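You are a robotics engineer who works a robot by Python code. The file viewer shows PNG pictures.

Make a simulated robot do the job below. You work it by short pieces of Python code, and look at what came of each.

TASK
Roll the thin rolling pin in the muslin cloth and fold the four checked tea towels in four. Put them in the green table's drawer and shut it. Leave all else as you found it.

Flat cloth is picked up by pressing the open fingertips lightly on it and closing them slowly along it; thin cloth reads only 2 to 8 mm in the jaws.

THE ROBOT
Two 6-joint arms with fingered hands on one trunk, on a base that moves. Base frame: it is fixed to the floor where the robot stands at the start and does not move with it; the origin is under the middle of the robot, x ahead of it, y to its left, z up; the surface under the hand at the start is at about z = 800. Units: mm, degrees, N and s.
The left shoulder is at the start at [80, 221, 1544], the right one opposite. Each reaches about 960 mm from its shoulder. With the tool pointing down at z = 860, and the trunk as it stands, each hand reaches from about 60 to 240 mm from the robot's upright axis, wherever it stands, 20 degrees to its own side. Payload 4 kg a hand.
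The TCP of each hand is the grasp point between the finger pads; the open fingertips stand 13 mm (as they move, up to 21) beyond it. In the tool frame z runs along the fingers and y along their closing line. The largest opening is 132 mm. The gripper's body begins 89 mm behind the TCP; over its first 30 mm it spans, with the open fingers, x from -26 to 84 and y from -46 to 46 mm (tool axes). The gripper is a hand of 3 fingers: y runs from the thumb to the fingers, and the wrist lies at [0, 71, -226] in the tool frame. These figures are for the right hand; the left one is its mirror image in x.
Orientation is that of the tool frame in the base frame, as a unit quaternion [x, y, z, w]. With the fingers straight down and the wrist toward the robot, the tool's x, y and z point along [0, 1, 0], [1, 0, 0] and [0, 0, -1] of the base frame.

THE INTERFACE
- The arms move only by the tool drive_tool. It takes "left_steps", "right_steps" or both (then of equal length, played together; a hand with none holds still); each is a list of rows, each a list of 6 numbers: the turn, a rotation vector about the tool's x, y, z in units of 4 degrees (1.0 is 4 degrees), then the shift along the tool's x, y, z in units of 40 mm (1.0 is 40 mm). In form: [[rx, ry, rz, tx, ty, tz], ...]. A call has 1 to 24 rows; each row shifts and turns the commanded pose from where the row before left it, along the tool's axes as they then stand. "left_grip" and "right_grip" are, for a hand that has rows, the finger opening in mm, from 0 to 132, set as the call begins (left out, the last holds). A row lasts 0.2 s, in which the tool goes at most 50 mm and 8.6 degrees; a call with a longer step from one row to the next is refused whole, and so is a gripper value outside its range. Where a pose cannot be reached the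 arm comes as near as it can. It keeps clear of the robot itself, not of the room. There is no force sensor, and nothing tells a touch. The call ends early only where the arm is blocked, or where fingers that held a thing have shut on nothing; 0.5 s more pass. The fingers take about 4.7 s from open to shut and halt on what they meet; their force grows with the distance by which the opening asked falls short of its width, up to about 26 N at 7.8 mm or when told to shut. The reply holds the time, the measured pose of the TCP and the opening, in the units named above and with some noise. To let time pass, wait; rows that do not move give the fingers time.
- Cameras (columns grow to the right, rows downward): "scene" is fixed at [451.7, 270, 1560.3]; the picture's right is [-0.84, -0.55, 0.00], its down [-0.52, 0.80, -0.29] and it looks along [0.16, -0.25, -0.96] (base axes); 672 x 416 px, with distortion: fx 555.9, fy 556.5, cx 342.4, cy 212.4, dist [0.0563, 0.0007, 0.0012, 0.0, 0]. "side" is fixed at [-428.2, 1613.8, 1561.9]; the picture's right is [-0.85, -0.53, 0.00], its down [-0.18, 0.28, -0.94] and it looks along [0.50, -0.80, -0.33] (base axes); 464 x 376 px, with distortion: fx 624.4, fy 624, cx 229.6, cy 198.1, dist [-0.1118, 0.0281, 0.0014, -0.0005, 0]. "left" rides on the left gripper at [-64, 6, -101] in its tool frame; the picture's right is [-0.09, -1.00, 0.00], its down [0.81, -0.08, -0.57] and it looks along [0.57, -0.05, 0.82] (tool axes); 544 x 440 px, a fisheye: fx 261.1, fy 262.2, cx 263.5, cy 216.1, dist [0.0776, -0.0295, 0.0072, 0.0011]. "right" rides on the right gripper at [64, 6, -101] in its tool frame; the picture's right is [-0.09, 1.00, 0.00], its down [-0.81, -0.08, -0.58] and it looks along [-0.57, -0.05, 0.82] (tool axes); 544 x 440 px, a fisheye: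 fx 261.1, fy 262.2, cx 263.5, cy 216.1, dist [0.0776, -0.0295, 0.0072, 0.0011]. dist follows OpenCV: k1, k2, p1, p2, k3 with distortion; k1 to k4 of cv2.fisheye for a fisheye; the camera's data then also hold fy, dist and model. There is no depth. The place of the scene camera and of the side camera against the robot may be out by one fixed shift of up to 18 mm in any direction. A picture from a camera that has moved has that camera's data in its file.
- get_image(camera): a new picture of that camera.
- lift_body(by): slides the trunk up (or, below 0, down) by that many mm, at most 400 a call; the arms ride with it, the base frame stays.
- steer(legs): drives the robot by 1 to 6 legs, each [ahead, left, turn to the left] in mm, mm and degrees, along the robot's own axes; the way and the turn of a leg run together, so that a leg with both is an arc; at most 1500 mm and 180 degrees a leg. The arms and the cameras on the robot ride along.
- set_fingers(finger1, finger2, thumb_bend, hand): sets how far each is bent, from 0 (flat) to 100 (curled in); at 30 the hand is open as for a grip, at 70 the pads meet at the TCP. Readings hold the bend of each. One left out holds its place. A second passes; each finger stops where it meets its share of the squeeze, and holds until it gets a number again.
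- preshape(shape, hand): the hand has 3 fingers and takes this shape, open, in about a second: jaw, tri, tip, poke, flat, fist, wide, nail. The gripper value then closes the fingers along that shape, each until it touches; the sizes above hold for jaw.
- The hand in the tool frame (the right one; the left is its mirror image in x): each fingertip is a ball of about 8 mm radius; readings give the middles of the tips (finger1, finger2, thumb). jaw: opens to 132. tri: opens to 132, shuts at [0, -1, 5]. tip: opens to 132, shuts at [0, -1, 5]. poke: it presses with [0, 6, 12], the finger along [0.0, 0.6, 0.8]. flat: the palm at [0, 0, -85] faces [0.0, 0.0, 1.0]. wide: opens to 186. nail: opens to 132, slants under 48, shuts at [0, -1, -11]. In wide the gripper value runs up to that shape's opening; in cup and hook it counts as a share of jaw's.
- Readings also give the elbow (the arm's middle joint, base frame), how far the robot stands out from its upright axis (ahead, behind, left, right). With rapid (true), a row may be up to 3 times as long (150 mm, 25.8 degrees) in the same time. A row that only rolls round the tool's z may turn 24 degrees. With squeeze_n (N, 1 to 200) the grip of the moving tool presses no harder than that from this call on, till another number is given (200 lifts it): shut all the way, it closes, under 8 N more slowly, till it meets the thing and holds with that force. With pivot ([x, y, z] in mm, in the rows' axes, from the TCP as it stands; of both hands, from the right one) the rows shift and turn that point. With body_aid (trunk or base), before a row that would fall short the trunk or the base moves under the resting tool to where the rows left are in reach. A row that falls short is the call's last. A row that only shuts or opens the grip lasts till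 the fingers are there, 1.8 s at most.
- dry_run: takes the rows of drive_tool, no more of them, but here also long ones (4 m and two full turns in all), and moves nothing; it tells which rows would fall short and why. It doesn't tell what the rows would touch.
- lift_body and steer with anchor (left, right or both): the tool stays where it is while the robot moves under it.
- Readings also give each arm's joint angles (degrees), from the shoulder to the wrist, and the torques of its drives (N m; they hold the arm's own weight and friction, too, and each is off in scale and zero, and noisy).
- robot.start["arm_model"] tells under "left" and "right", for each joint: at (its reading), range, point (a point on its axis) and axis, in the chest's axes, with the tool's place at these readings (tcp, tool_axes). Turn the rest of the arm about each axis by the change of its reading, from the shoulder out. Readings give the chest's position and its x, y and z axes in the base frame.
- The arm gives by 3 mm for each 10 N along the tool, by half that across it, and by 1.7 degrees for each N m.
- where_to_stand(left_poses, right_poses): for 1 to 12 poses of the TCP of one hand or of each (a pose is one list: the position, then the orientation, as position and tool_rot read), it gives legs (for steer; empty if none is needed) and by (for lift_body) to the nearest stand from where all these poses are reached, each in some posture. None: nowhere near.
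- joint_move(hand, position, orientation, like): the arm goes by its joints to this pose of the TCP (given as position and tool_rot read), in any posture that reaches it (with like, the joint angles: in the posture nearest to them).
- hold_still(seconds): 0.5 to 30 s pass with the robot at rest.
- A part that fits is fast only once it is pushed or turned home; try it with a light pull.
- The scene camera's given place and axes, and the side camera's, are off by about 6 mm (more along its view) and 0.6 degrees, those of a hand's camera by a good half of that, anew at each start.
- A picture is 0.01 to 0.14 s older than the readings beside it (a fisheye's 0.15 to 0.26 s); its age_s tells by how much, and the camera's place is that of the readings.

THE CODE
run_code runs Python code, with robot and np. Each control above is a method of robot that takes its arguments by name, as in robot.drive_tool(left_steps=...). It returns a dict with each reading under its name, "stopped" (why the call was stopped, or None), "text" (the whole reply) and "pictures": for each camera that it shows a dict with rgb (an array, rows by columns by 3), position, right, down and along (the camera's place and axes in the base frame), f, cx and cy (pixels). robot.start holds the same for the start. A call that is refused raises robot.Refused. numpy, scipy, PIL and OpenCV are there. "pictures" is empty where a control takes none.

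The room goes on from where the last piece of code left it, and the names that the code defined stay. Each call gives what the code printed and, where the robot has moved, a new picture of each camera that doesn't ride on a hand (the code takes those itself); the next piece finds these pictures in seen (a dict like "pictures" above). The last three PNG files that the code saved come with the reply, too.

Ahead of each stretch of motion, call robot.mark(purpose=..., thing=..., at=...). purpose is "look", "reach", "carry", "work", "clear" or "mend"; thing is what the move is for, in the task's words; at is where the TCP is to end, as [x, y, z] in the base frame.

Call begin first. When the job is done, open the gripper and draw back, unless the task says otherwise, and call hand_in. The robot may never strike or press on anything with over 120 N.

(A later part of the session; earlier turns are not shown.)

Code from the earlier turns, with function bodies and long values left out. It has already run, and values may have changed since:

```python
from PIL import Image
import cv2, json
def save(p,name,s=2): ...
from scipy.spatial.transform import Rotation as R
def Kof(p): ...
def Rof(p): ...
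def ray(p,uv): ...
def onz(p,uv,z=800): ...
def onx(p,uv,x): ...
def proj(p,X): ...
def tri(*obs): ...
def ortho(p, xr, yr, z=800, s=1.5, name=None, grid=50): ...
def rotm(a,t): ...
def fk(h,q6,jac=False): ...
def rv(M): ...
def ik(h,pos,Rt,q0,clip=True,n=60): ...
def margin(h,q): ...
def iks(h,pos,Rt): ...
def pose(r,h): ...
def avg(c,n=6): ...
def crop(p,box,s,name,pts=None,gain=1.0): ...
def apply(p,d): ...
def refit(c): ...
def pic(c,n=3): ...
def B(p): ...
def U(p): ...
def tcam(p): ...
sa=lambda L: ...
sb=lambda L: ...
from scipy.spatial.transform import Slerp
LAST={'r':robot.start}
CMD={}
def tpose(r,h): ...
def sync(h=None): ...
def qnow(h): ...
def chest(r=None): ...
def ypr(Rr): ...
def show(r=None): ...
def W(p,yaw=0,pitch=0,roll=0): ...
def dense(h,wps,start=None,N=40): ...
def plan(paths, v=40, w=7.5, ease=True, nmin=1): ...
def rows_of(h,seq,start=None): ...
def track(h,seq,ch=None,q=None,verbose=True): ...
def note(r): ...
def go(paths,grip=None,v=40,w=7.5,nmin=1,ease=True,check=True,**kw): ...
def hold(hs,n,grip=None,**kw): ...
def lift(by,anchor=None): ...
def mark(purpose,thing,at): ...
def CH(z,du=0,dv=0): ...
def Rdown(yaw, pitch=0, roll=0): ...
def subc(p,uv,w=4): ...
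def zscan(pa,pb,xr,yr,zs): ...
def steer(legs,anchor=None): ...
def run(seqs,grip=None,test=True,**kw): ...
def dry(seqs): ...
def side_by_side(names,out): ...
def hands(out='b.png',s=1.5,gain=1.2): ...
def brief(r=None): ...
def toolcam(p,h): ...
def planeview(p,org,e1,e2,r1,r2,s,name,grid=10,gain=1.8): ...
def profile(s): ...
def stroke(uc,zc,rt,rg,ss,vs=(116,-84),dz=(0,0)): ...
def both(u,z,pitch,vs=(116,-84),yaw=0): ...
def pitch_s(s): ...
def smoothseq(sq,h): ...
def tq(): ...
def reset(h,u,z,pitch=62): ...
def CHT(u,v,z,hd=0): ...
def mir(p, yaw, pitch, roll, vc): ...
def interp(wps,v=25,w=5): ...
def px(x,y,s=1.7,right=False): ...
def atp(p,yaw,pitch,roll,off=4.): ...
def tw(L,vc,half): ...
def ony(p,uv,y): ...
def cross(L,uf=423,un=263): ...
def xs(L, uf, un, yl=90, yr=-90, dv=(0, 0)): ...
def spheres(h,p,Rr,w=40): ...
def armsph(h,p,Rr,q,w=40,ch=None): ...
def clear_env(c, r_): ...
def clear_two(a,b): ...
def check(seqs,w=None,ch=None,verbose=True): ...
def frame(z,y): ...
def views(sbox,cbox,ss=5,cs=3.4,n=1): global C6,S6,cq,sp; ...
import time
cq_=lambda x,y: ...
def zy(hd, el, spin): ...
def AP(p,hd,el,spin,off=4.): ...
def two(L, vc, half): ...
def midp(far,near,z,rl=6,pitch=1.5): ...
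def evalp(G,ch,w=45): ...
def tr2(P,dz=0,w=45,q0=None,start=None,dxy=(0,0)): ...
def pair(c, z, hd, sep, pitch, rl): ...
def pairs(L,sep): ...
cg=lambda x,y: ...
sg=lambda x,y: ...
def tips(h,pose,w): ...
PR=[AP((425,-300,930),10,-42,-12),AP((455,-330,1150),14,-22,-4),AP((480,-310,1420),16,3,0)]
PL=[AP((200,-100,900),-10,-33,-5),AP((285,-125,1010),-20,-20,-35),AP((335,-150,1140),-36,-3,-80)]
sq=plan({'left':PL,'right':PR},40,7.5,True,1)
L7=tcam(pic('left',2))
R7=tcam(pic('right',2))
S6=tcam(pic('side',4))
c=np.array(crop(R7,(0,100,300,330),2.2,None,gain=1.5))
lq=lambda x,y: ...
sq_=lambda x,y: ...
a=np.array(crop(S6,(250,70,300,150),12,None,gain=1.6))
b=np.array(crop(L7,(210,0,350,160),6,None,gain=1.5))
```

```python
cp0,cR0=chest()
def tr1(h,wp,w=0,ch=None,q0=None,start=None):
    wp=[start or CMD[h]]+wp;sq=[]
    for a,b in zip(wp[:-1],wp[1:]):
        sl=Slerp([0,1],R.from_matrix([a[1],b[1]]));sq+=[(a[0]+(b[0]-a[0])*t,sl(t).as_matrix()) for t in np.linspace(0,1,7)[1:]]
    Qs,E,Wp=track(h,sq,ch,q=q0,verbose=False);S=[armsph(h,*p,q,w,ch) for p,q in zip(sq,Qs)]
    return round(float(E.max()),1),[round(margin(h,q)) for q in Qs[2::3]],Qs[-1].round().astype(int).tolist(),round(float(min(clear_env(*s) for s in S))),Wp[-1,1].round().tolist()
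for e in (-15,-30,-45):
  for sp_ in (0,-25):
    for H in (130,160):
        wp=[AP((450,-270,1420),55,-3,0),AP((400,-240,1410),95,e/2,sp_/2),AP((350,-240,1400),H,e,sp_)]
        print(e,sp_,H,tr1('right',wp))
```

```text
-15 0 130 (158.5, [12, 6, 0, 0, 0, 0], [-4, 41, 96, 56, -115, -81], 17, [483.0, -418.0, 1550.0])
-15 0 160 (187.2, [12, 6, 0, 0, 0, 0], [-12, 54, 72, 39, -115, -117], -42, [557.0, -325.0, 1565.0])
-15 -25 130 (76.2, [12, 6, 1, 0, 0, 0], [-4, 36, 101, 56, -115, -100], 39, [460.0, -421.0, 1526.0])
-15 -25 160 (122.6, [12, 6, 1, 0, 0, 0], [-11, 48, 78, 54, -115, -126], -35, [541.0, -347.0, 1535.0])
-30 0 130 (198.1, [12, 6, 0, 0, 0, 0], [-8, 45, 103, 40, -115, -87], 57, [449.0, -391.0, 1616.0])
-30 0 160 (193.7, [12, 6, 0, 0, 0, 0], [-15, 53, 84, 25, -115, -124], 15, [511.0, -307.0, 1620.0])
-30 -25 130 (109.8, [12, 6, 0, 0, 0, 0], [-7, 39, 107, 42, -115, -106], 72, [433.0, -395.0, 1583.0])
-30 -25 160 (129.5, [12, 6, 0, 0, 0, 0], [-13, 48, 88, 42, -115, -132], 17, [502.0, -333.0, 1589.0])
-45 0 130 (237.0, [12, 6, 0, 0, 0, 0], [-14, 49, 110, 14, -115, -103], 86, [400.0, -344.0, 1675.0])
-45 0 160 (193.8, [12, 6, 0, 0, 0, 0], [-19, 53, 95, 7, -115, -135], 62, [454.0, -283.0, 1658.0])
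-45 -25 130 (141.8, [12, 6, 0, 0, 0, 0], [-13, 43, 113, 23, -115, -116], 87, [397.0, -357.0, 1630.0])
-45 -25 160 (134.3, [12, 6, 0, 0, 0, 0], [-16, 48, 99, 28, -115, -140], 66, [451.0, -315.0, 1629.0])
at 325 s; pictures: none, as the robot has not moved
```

```python
for e in (0,12):
  for sp_ in (-45,-60,-75):
    for H in (125,145,160):
        wp=[AP((460,-275,1420),55,e/2,sp_*.45),AP((410,-240,1415),95,e,sp_*.85),AP((370,-220,1410),H,e,sp_)]
        print(e,sp_,H,tr1('right',wp))
```

```text
0 -45 125 (0.0, [12, 17, 19, 16, 12, 7], [-2, 30, 98, 69, -108, -108], 39, [461.0, -437.0, 1460.0])
0 -45 145 (13.8, [12, 17, 19, 16, 8, 0], [-6, 40, 80, 73, -115, -121], -26, [530.0, -393.0, 1460.0])
0 -45 160 (54.8, [12, 17, 19, 16, 4, 0], [-10, 48, 65, 72, -115, -132], -42, [571.0, -348.0, 1462.0])
0 -60 125 (0.0, [12, 16, 23, 25, 21, 16], [-2, 27, 99, 73, -99, -120], 52, [452.0, -443.0, 1445.0])
0 -60 145 (0.0, [12, 16, 23, 25, 16, 5], [-6, 38, 81, 79, -110, -131], -12, [523.0, -402.0, 1445.0])
0 -60 160 (22.0, [12, 16, 23, 25, 12, 0], [-9, 46, 67, 80, -115, -140], -28, [565.0, -356.0, 1446.0])
0 -75 125 (0.0, [12, 15, 22, 30, 30, 24], [-1, 25, 99, 79, -91, -133], 63, [446.0, -447.0, 1428.0])
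0 -75 145 (0.0, [12, 15, 22, 30, 24, 11], [-5, 36, 81, 86, -104, -142], 4, [519.0, -408.0, 1428.0])
0 -75 160 (0.0, [12, 15, 22, 30, 20, 1], [-9, 44, 67, 89, -114, -150], -10, [562.0, -363.0, 1428.0])
12 -45 125 (0.0, [12, 18, 26, 26, 19, 13], [-2, 27, 94, 78, -102, -107], 56, [464.0, -441.0, 1411.0])
12 -45 145 (0.0, [12, 18, 26, 26, 13, 0], [-6, 38, 75, 82, -115, -118], 11, [534.0, -396.0, 1411.0])
12 -45 160 (49.2, [12, 18, 26, 26, 9, 0], [-10, 46, 59, 81, -115, -128], 7, [576.0, -349.0, 1412.0])
12 -60 125 (0.0, [12, 17, 25, 34, 28, 21], [-1, 24, 95, 82, -94, -119], 74, [453.0, -445.0, 1397.0])
12 -60 145 (0.0, [12, 17, 25, 34, 22, 8], [-5, 35, 77, 87, -107, -128], 28, [525.0, -403.0, 1397.0])
12 -60 160 (14.3, [12, 17, 25, 34, 17, 0], [-9, 44, 62, 88, -115, -136], 21, [567.0, -357.0, 1397.0])
12 -75 125 (0.0, [12, 16, 24, 34, 37, 29], [-1, 22, 96, 88, -86, -133], 86, [445.0, -446.0, 1380.0])
12 -75 145 (0.0, [12, 16, 24, 34, 30, 14], [-5, 33, 77, 94, -101, -140], 46, [518.0, -407.0, 1380.0])
12 -75 160 (0.0, [12, 16, 24, 34, 24, 3], [-9, 42, 62, 96, -112, -146], 38, [561.0, -362.0, 1380.0])
at 325 s; pictures: none, as the robot has not moved
```

```python
mark('work','green tea towel',(345,-330,1412))
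steer([[-105,0,0]])
wp=[AP((375,-320,1420),55,3,-28),AP((360,-330,1416),100,6,-54),AP((345,-330,1412),146,6,-62)]
print(tr1('right',wp))
sq=plan({'right':wp},30,7.5,True,1);check(sq,{'left':40,'right':0});print(len(sq['right']))
run(sq)
time.sleep(2.3)
```

```text
(10.2, [13, 20, 29, 24, 12, 0], [5, 51, 52, 82, -115, -146], 41, [502.0, -511.0, 1421.0])
{'right': {'err': 10.2, 'marg': 0, 'step': 9, 'env': 41, 'qend': [5, 51, 52, 82, -115, -146]}, 'two': 260}
21
Traceback (most recent call last):
  File "code124", line 6, in <module>
    run(sq)
    ~~~^^^^
  File "code17", line 11, in run
    if bad:raise RuntimeError(str(bad))
           ^^^^^^^^^^^^^^^^^^^^^^^^^^^^
RuntimeError: [('right hand would fall short', 'row 21 (row 21: joint 5 at its end (1 is at the shoulder); short by 2.0 mm and 3.0 degrees; no clear posture reaches the last pose from here; it does with the base 71.0 mm ahead and -71.0 to the left; it does with the tool turned by [-4.0, -6.0, -13.0] degrees about the base axes; with body_aid the robot looks for a place from which the rows are in reach)')]
at 328 s; pictures: scene, side
```

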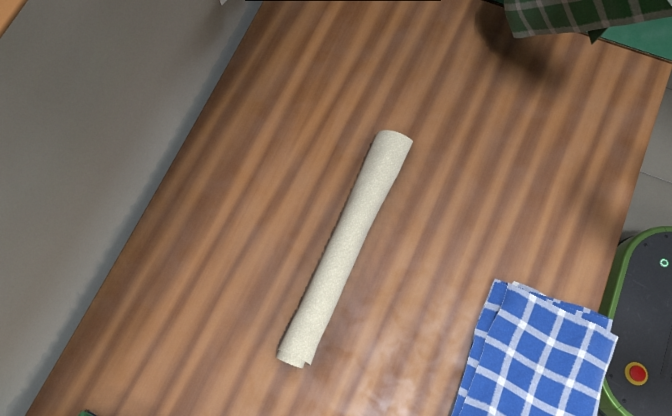

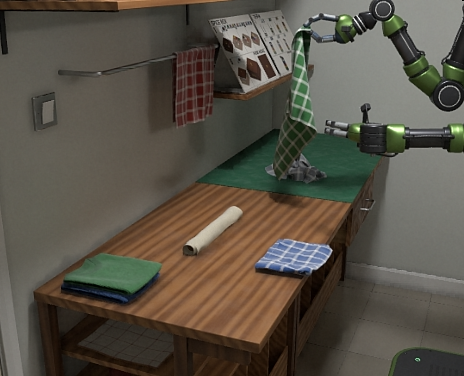

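```python
def look3(hand,hbox,sbox,hs=3.0,ss=5.5,n=2):
    global H7,S6,hq,sq_
    for k in range(6):
        a=pic(hand,1)['rgb'].astype(float);b=pic(hand,1)['rgb'].astype(float)
        if (np.abs(cv2.GaussianBlur(a-b,(0,0),2)).max(2)>12).mean()<2e-4:break
    H7=tcam(pic(hand,n));S6=tcam(pic('side',4))
    a=np.array(crop(H7,hbox,hs,None,gain=1.5));b=np.array(crop(S6,sbox,ss,None,gain=1.6));Hh=max(len(a),len(b))
    Image.fromarray(np.concatenate([np.pad(i,((0,Hh-len(i)),(0,0),(0,0))) for i in(a,b)],1)).save('c.png')
    wa=a.shape[1];print('split',wa,'settle',k)
    hq=lambda x,y:(hbox[0]+x/hs-.5,hbox[1]+y/hs-.5);sq_=lambda x,y:(sbox[0]+(x-wa)/ss-.5,sbox[1]+y/ss-.5)
look3('left',(130,0,500,330),(255,15,365,195))
```

```text
split 1110 settle 5
at 334 s; pictures: c.png
```

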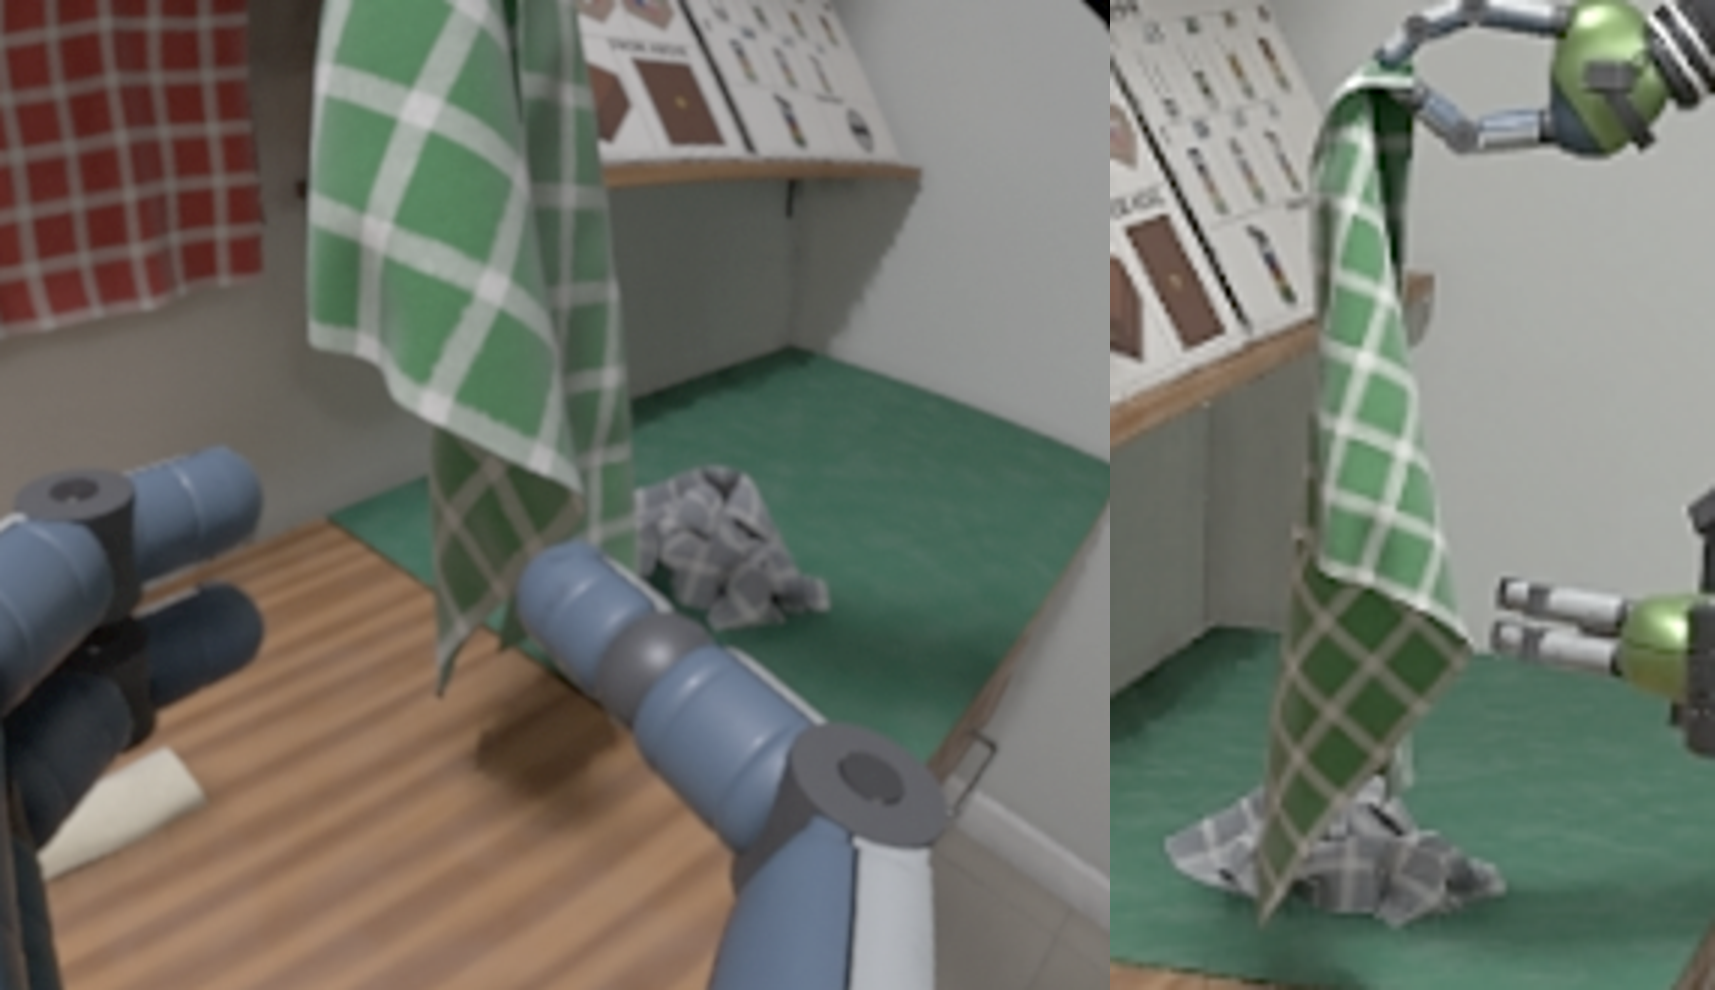

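```python
wp=[AP((368,-315,1420),55,3,-28),AP((345,-312,1416),100,7,-56),AP((318,-305,1412),144,9,-68)]
print(tr1('right',wp))
sq=plan({'right':wp},30,7.5,True,1);check(sq,{'left':40,'right':0});print(len(sq['right']))
run(sq)
time.sleep(2.3)
look3('left',(130,0,500,330),(255,15,365,195))
```

```text
(0.0, [12, 18, 30, 26, 16, 4], [3, 43, 65, 89, -111, -141], 67, [466.0, -494.0, 1402.0])
{'right': {'err': 0.3, 'marg': 4, 'step': 9, 'env': 67, 'qend': [3, 43, 65, 90, -111, -141]}, 'two': 259}
21
split 1110 settle 1
at 342 s; pictures: scene, side, c.png
```

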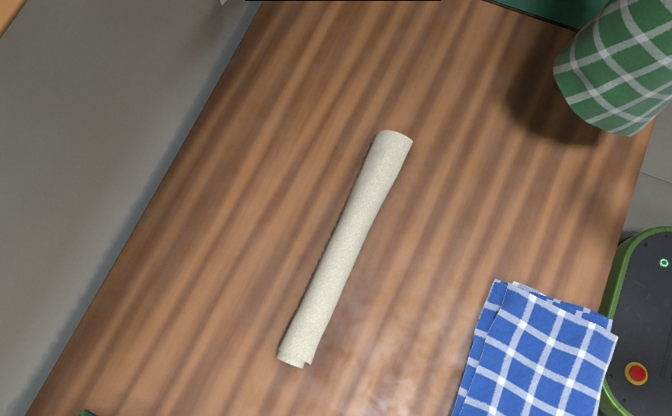

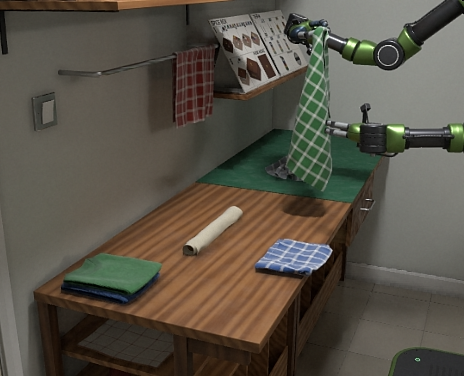

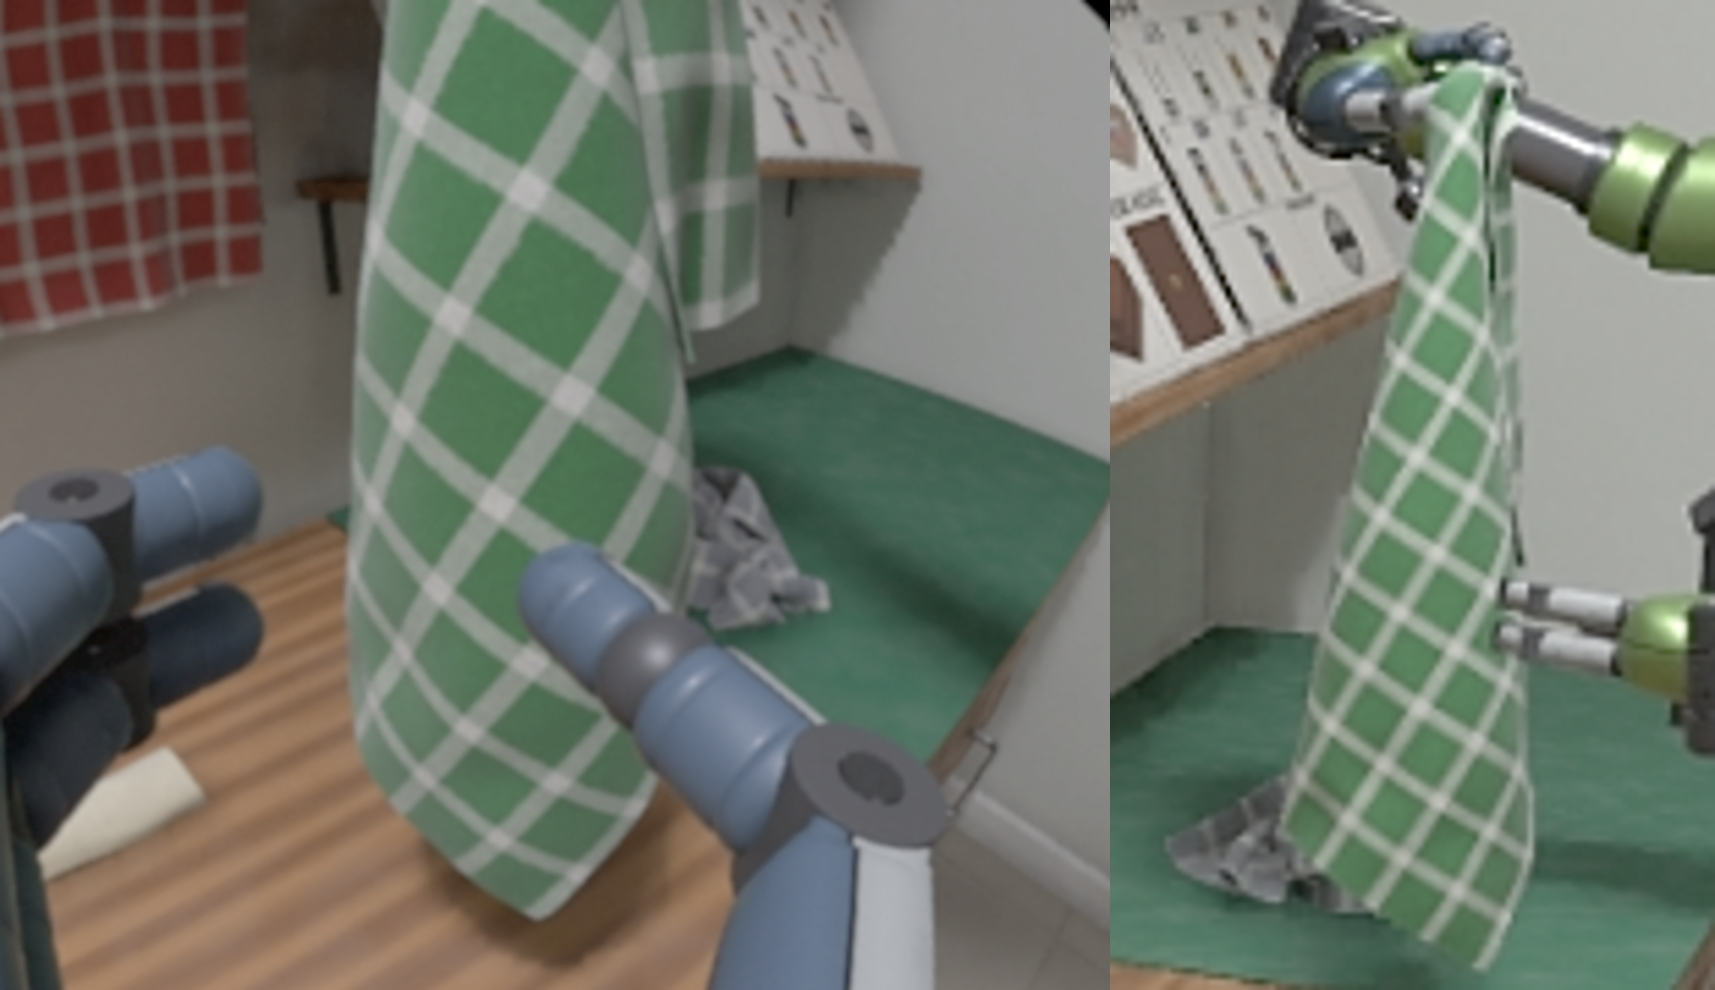

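```python
print(tri((H7,hq(692,362)),(S6,sq_(1522,565))))
for n,l,s in [('x',(575,395),(1483,585)),('x',(495,505),(1456,645)),('x',(530,192),(1461,478)),('x',(450,318),(1437,560))]:print(n,tri((H7,hq(*l)),(S6,sq_(*s))))
look3('left',(300,0,400,140),(305,60,345,140),7,12,3)
print(H7['position'])
```

```text
(array([ 282.6, -295.8, 1134.6]), [0.7, 0.7])
x (array([ 296.3, -257.5, 1129. ]), [0.7, 0.7])
x (array([ 304.4, -232.5, 1098.2]), [0.5, 0.5])
x (array([ 313.2, -257.7, 1187.9]), [3.1, 3.1])
x (array([ 318.1, -229.8, 1150.2]), [2.3, 2.3])
split 700 settle 0
[ 146.6  -93.2 1208.8]
at 342 s; pictures: c.png
```

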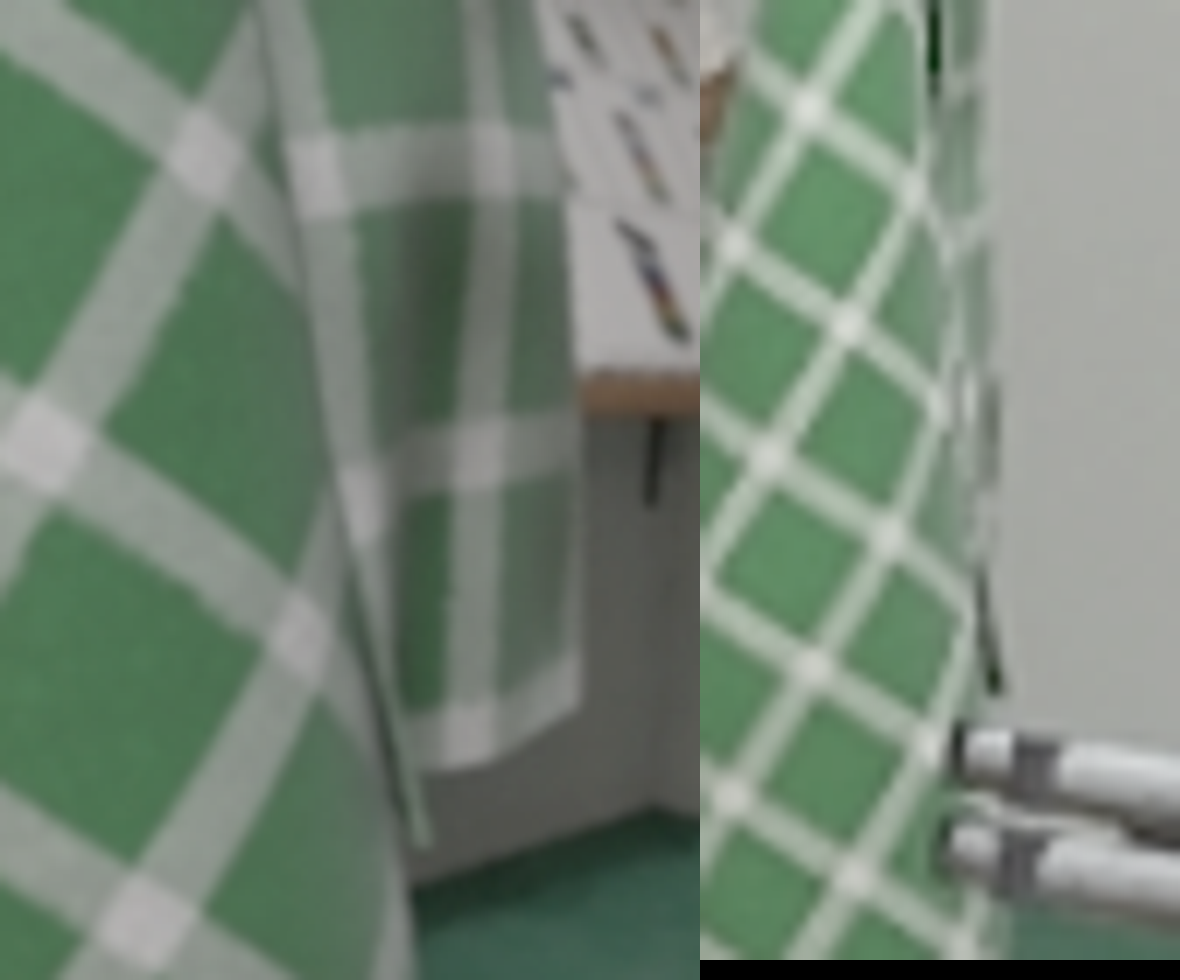

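```python
Pc=np.array([295.5,-308,1156])
g=AP(Pc,-53,-2,-86);zz=g[1][:,2];yy=g[1][:,1]
p1=(g[0]-110*zz-4*yy,g[1]);p2=(g[0]-38*zz+2*yy,g[1])
sq=plan({'left':[p1,p2]},26,7.5,True,1);check(sq,{'left':26,'right':0});print(len(sq['left']))
mark('reach','green tea towel',g[0])
run(sq,{'left':28})
look3('left',(180,20,400,260),(300,70,360,150),4,12,2)
p,Rr=tpose(LAST['r'],'left');T=p+np.array(LAST['r']['left_fingertips'])@Rr.T
print(T,(proj(S6,T)-[300,70]+.5)*12+[880,0])
```

```text
{'left': {'err': 0.3, 'marg': 19, 'step': 4, 'env': 307, 'qend': [-6, -5, 95, 86, -87, -2]}, 'two': 195}
8
split 880 settle 2
[[ 288.2 -265.5 1171.8]
 [ 289.6 -263.3 1148.2]
 [ 253.1 -290.9 1157.6]] [[1200.1  457.4]
 [1188.2  546. ]
 [1348.4  504.4]]
at 346 s; pictures: scene, side, c.png
```

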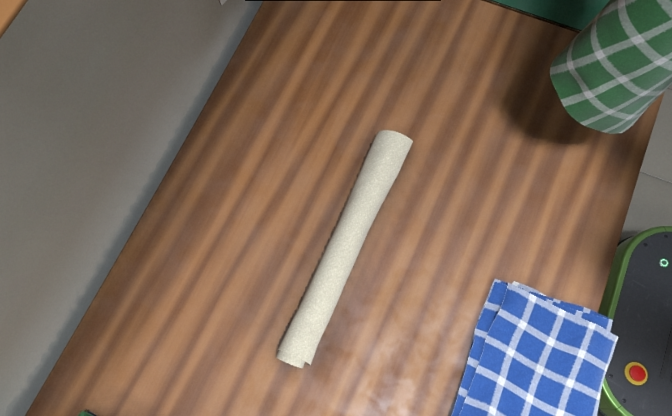

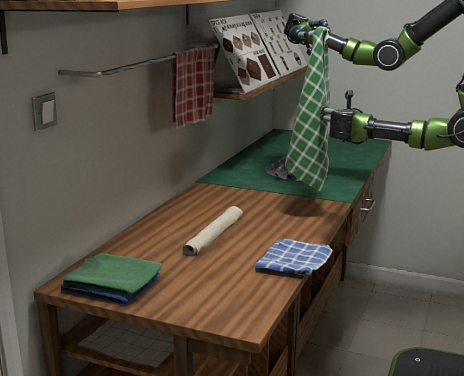

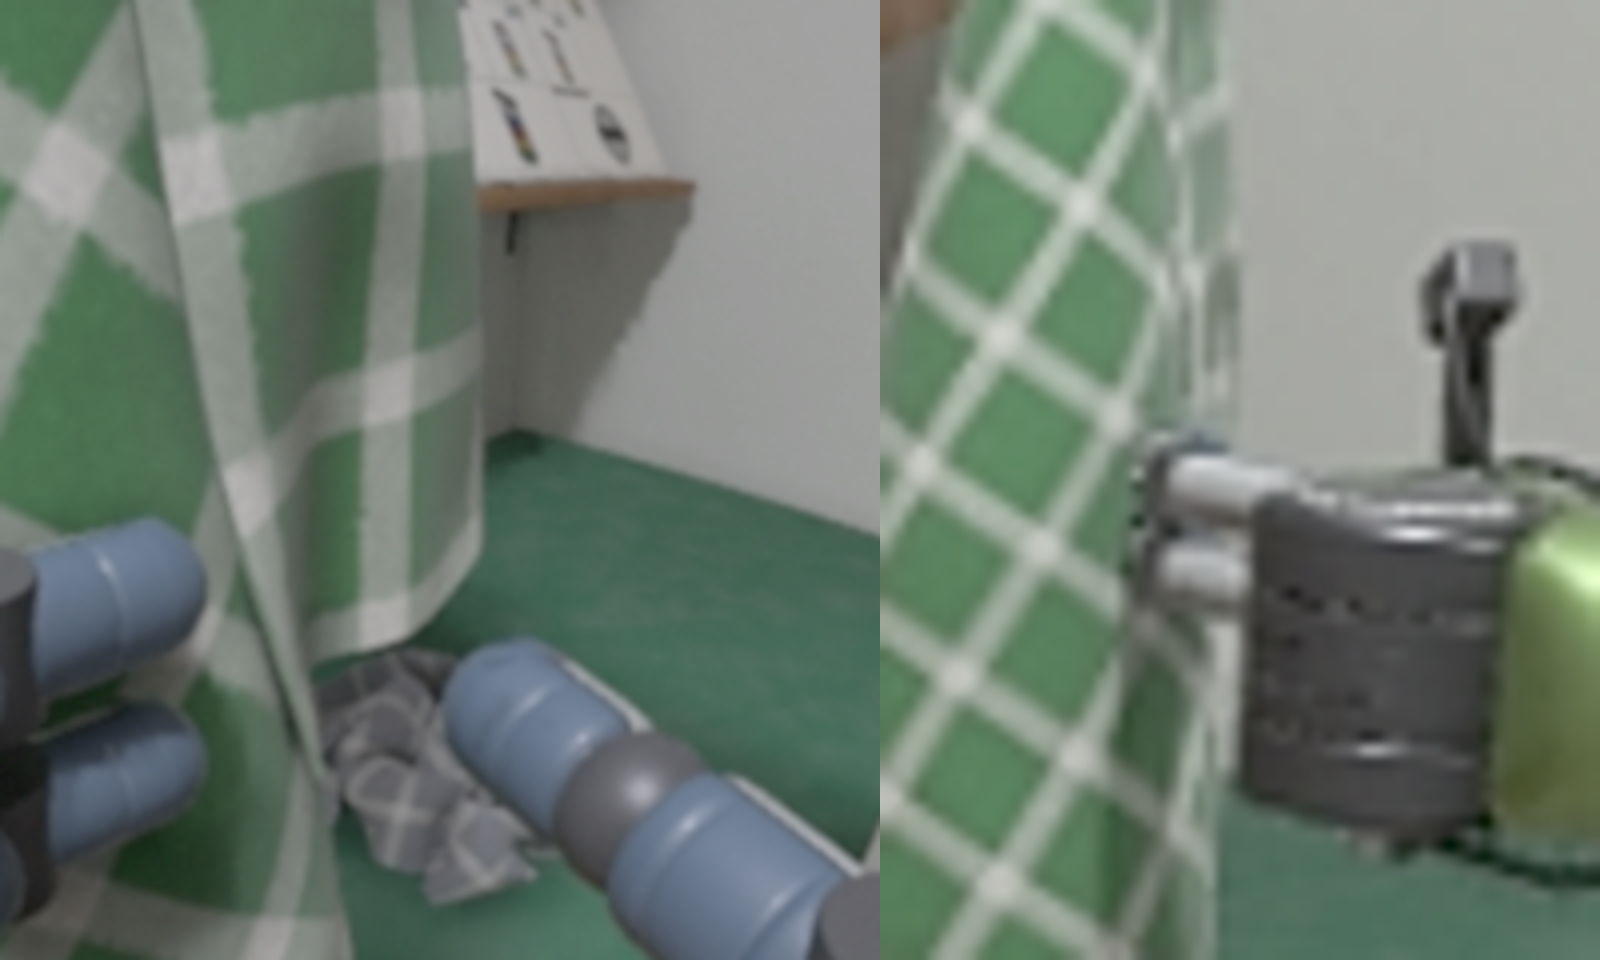

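```python
p3=(CMD['left'][0]+14*yy+1*zz,g[1])
sq=plan({'left':[p3]},6,7.5,True,4)
run(sq,{'left':46})
look3('left',(150,20,400,260),(300,70,360,150),4,12,2)
```

```text
split 1000 settle 2
at 348 s; pictures: scene, side, c.png
```

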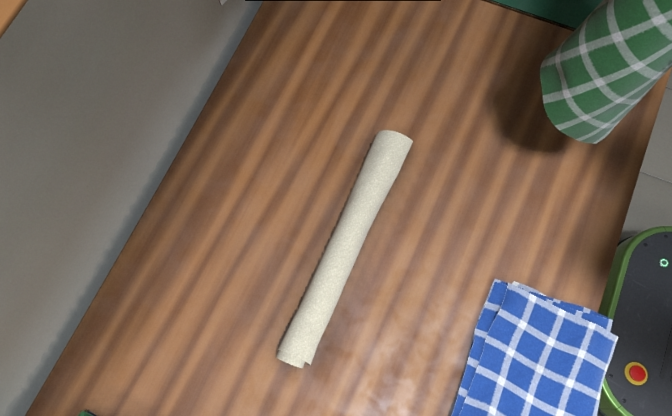

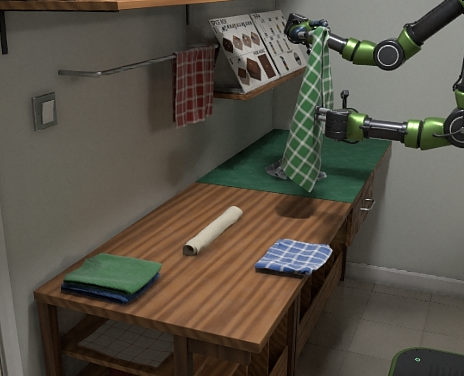

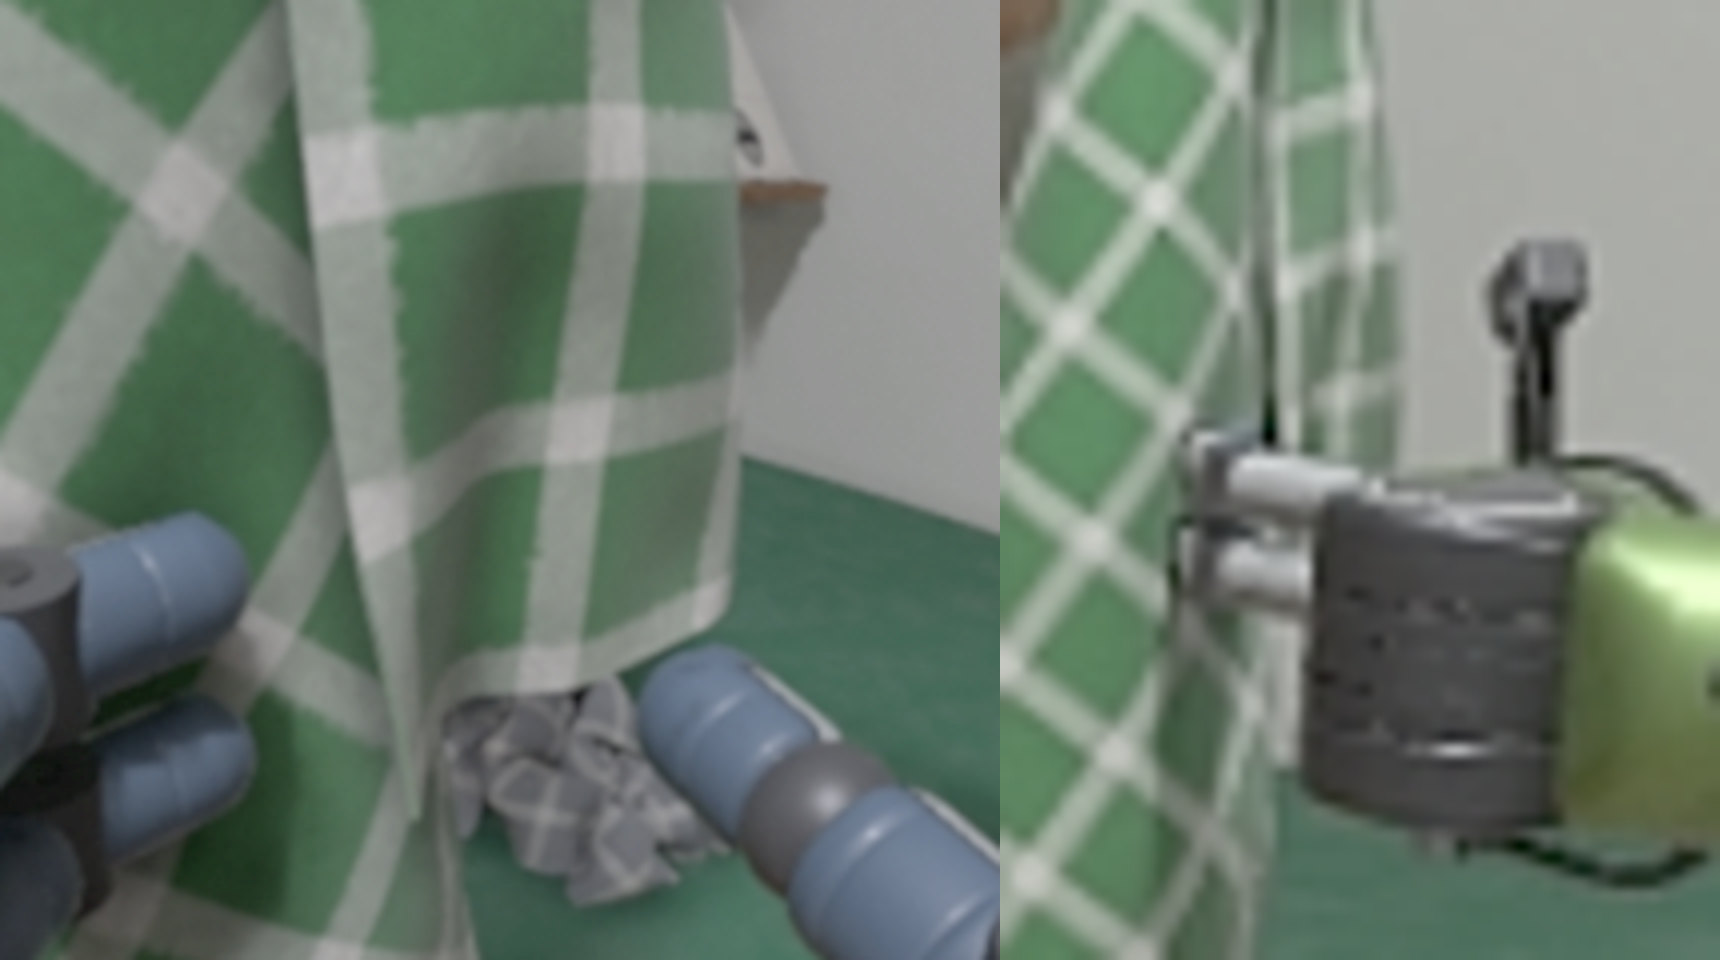

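```python
p,Rr=tpose(LAST['r'],'left');tool=lambda X:(Rr.T@(np.array(X)-p)).round(1)
X6,e=tri((H7,hq(343,178)),(S6,sq_(1288,290)));print(X6,e,tool(X6))
def chain(cam,X,uv,d):
    o=np.array(cam['position'],float);r=ray(cam,uv)[0];b=r@(X-o);disc=d*d-(np.sum((X-o)**2)-b*b)
    s_=np.sqrt(max(disc,0));return [o+r*(b-s_),o+r*(b+s_)]
for c in chain(H7,X6,hq(383,520),39.5):
    print('row7',c.round(1),tool(c))
    for c2 in chain(H7,c,hq(415,818),43):print('   C',c2.round(1),tool(c2))
for n,l,s in [('lobe',(185,195),(1235,287)),('lobe',(250,645),(1197,613)),('flap61',(615,150),(1358,255))]:
    X,e=tri((H7,hq(*l)),(S6,sq_(*s)));print(n,X,e,tool(X))
```

```text
[ 300.2 -270.4 1216.3] [1.5, 1.5] [-56.   17.1  13. ]
row7 [ 276.9 -249.8 1192. ] [-31.2   9.2 -16.7]
   C [ 247.8 -218.1 1194. ] [-31.9   5.  -59.5]
   C [ 281.7 -260.2 1150.6] [ 9.6  3.9 -4. ]
row7 [ 300.  -276.6 1177.3] [-17.6  10.5  19.2]
   C [ 271.4 -247.4 1163.7] [ -3.    4.2 -20.8]
   C [ 294.  -275.5 1134.7] [24.7  3.5 16.3]
lobe [ 312.2 -259.8 1216.4] [0.2, 0.2] [-55.   33.1  11.7]
lobe [ 331.1 -285.8 1132.3] [12.0, 12.0] [27.7 26.7 46.8]
flap61 [ 290.6 -309.4 1219.5] [0.8, 0.8] [-62.3 -13.6  38.2]
at 348 s; pictures: none, as the robot has not moved
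```

```python
xx=g[1][:,0]
p4=(CMD['left'][0]+27*zz+2*yy+2*xx,g[1])
run(plan({'left':[p4]},8,7.5,True,4))
look3('left',(150,40,400,290),(300,70,360,150),4,12,2)
```

```text
split 1000 settle 2
at 351 s; pictures: scene, side, c.png
```

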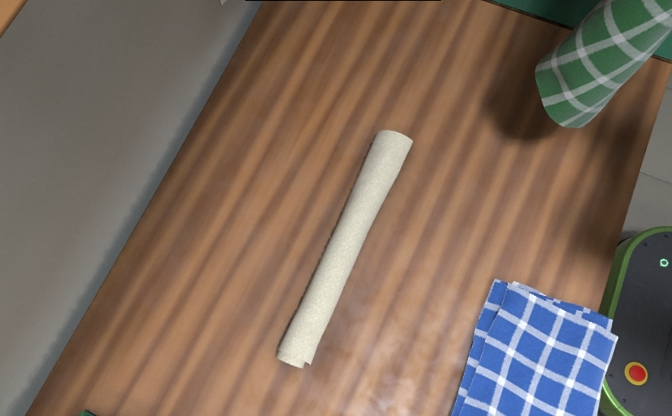

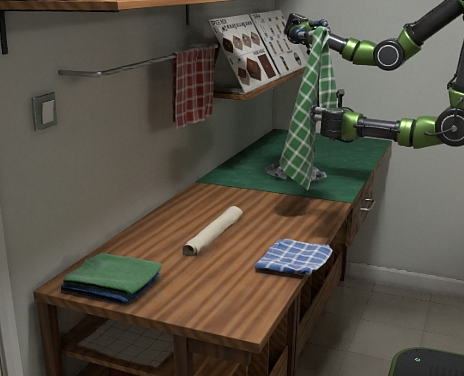

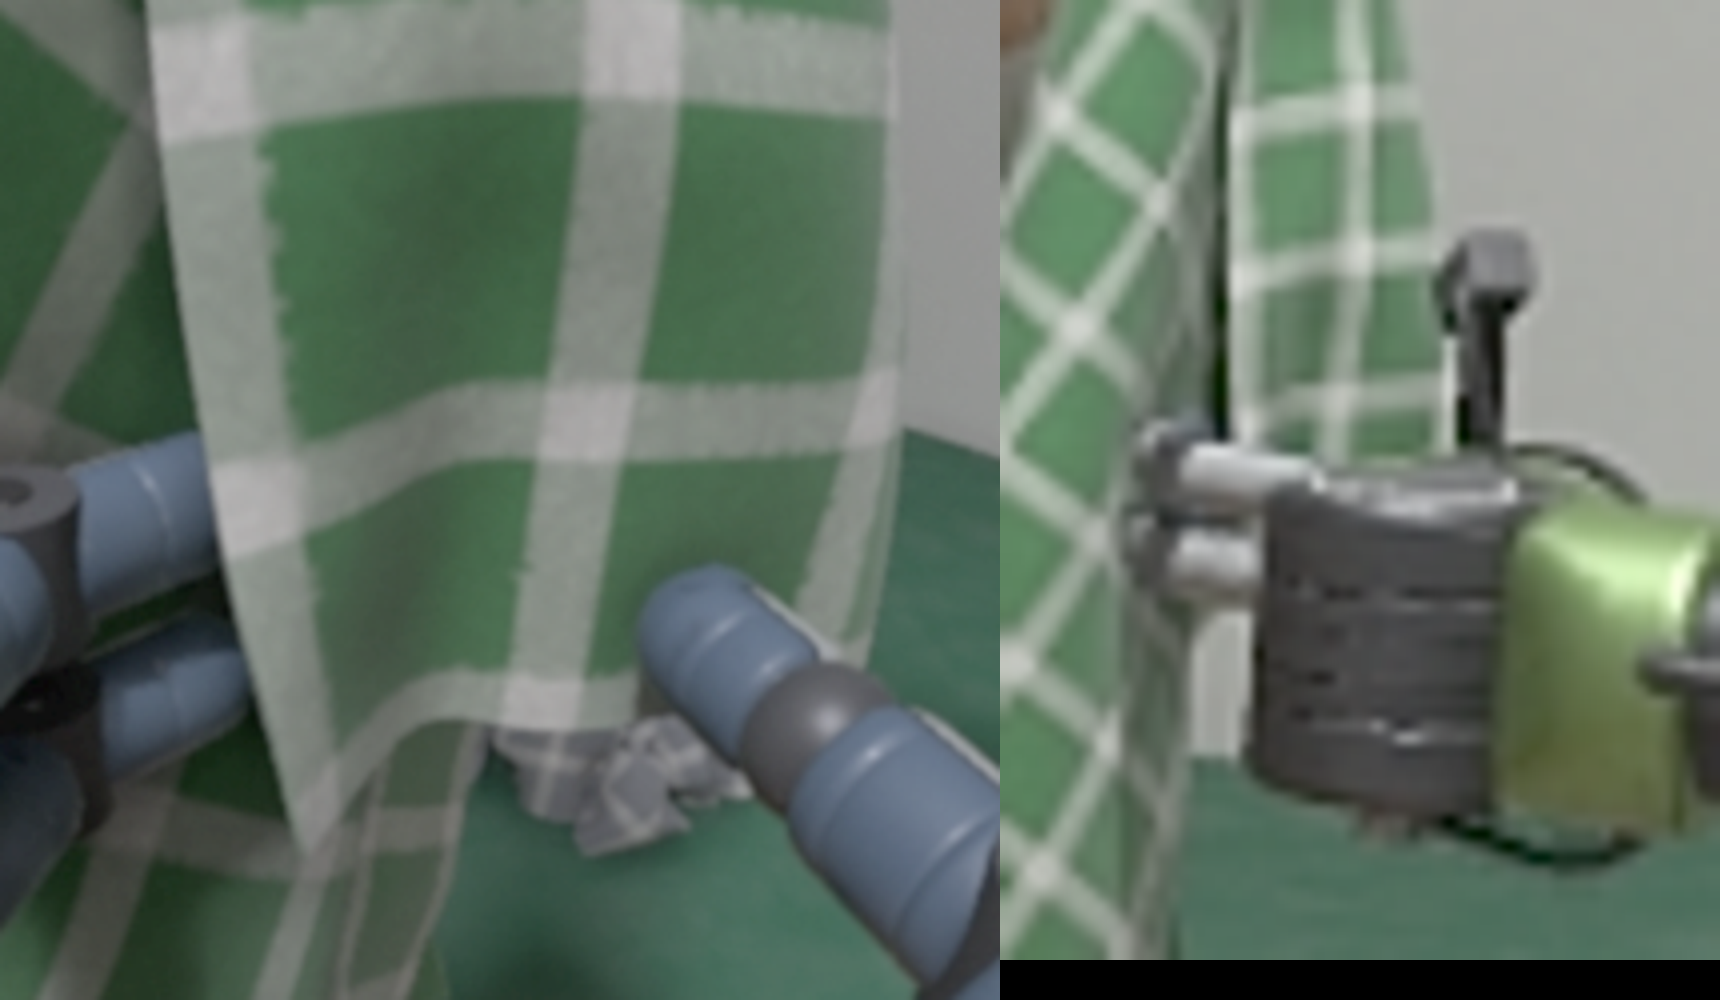

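```python
p,Rr=tpose(LAST['r'],'left')
Xs={}
for n,l,s in [('60',(200,78),(1243,280)),('61',(632,50),(1352,255)),('71',(590,420),(1340,403)),('72',(872,405),(1447,390))]:
    X,e=tri((H7,hq(*l)),(S6,sq_(*s)));print(n,X,e,tool(X));Xs[n]=X
for c in chain(H7,Xs['60'],hq(258,505),39.5):
    print('row7',c.round(1),tool(c))
    for c2 in chain(H7,c,hq(307,862),44):print('   C',c2.round(1),tool(c2))
for c in chain(H7,Xs['71'],hq(545,700),39.5):print('81',tool(c))
print(LAST['r']['left_fingertips'])
```

```text
60 [ 311.5 -266.  1218.1] [0.9, 0.9] [-59.1  26.7 -10.8]
61 [ 290.  -298.8 1220.8] [0.4, 0.4] [-64.9  -9.9   2.4]
71 [ 293.1 -303.7 1180.3] [1.1, 1.1] [-24.7 -13.2   9.6]
72 [ 273.1 -347.9 1177. ] [0.3, 0.3] [-25.2 -55.8  33. ]
row7 [ 286.2 -247.1 1194.3] [-35.   16.2 -40.2]
   C [ 254.1 -218.9 1204.9] [-44.7   8.1 -82.4]
   C [ 292.9 -254.8 1151.6] [  7.3  13.9 -28.5]
row7 [ 310.4 -268.6 1178.7] [-20.1  21.5  -7.9]
   C [ 277.2 -240.3 1173.1] [-13.7  11.5 -50.3]
   C [ 304.8 -265.9 1135.1] [ 23.3  15.7 -11.9]
81 [-13.   -6.5 -27.5]
81 [ 14.6 -13.3  13.1]
[[-11.8, 31.1, 5.9], [11.9, 30.8, 6.1], [-0.3, -32.7, 4.4]]
at 351 s; pictures: none, as the robot has not moved
```

```python
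p5=(CMD['left'][0]+8*yy-3*zz+1*xx,g[1])
sq=plan({'left':[p5]},3,7.5,True,3);sq={'left':sq['left']+[p5]*(9-len(sq['left']))}
run(sq,{'left':0});brief()
look3('left',(150,40,400,290),(300,70,360,150),4,12,2)
```

```text
L cmd z 1155.4 err [-3.4 -0.1  1.5] aerr [ 0.  0. -0.] w 0.0 tipz [1168.6 1144.4 1156.2] tq [9.15, 4.73, 0.04]
R cmd z 1411.4 err [-3.5  0.3  1.4] aerr [-0.2 -0.2 -0.2] w 0.0 tipz [1402.8 1425.4 1411.4] tq [22.09, 6.08, 0.59]
split 1000 settle 1
at 355 s; pictures: scene, side, c.png
```

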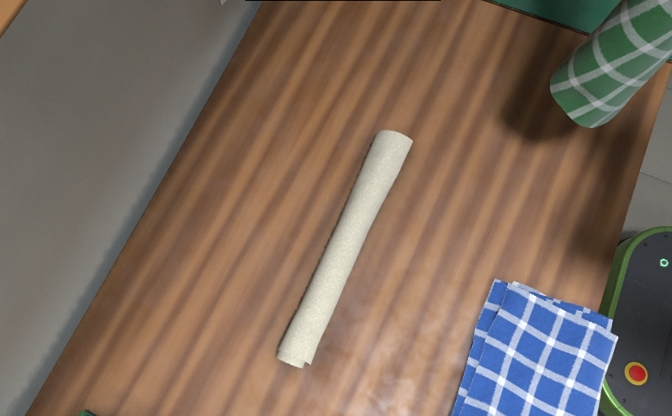

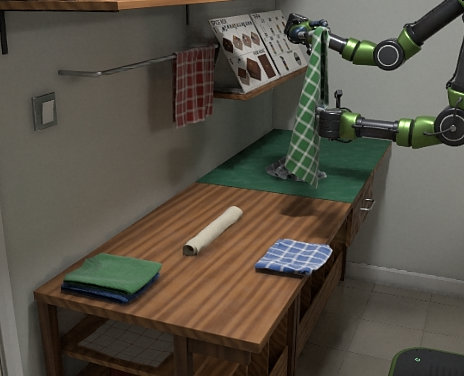

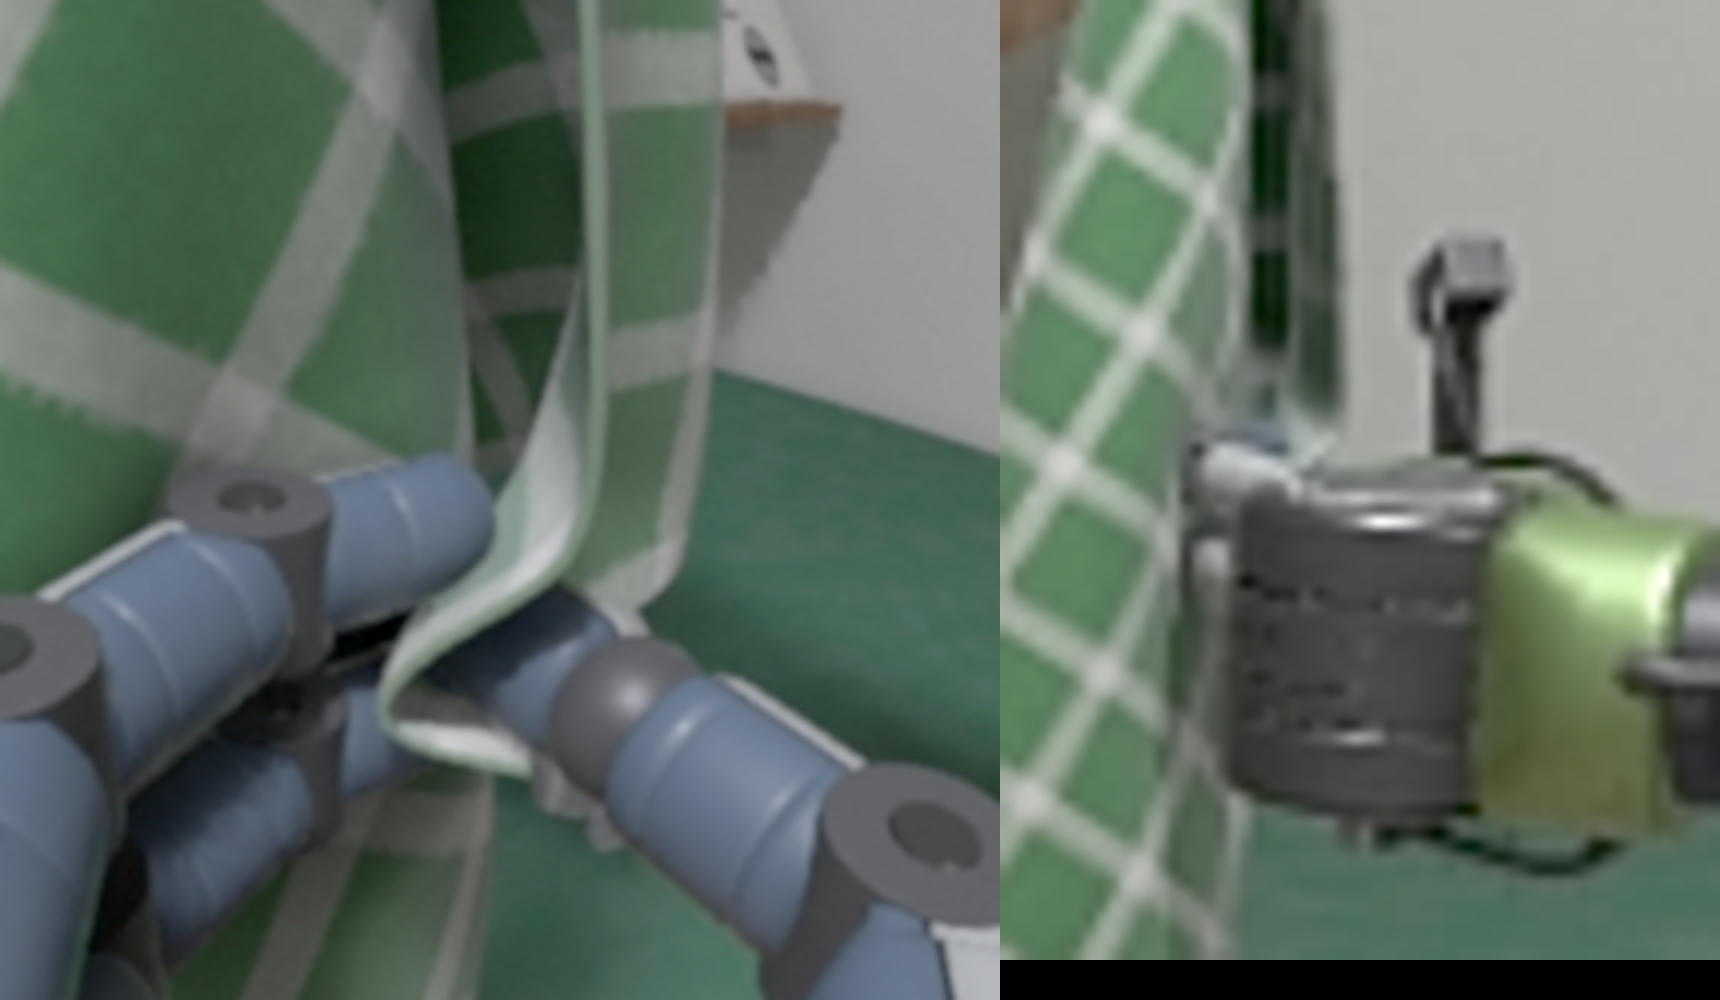

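```python
PR=[AP((320,-328,1395),106,6,-52),AP((332,-358,1360),72,4,-24),AP((340,-372,1325),48,3,0)]
PL=[AP((272,-232,1182),-45,-1,-70),AP((292,-152,1250),-32,1,-38),AP((340,-104,1325),-18,3,0)]
sq=plan({'left':PL,'right':PR},30,7.5,True,1);check(sq,{'left':0,'right':0});print(len(sq['left']))
print([round(np.linalg.norm(a[0]-b[0])) for a,b in zip(sq['left'],sq['right'])])
mark('work','green tea towel',PL[-1][0])
run(sq)
time.sleep(2)
L7,R7=hands()
views((240,30,380,230),(372,0,672,300),ss=4.8,cs=3.2,n=2)
```

```text
{'left': {'err': 0.3, 'marg': 11, 'step': 8, 'env': 253, 'qend': [-3, -9, 136, 12, -75, -12]}, 'right': {'err': 0.1, 'marg': 6, 'step': 7, 'env': 81, 'qend': [14, 2, 124, 45, -93, -46]}, 'two': 187}
18
[257, 255, 251, 248, 244, 241, 238, 236, 236, 238, 241, 244, 248, 253, 258, 265, 270, 272]
at 362 s; pictures: scene, side, b.png, c.png
```

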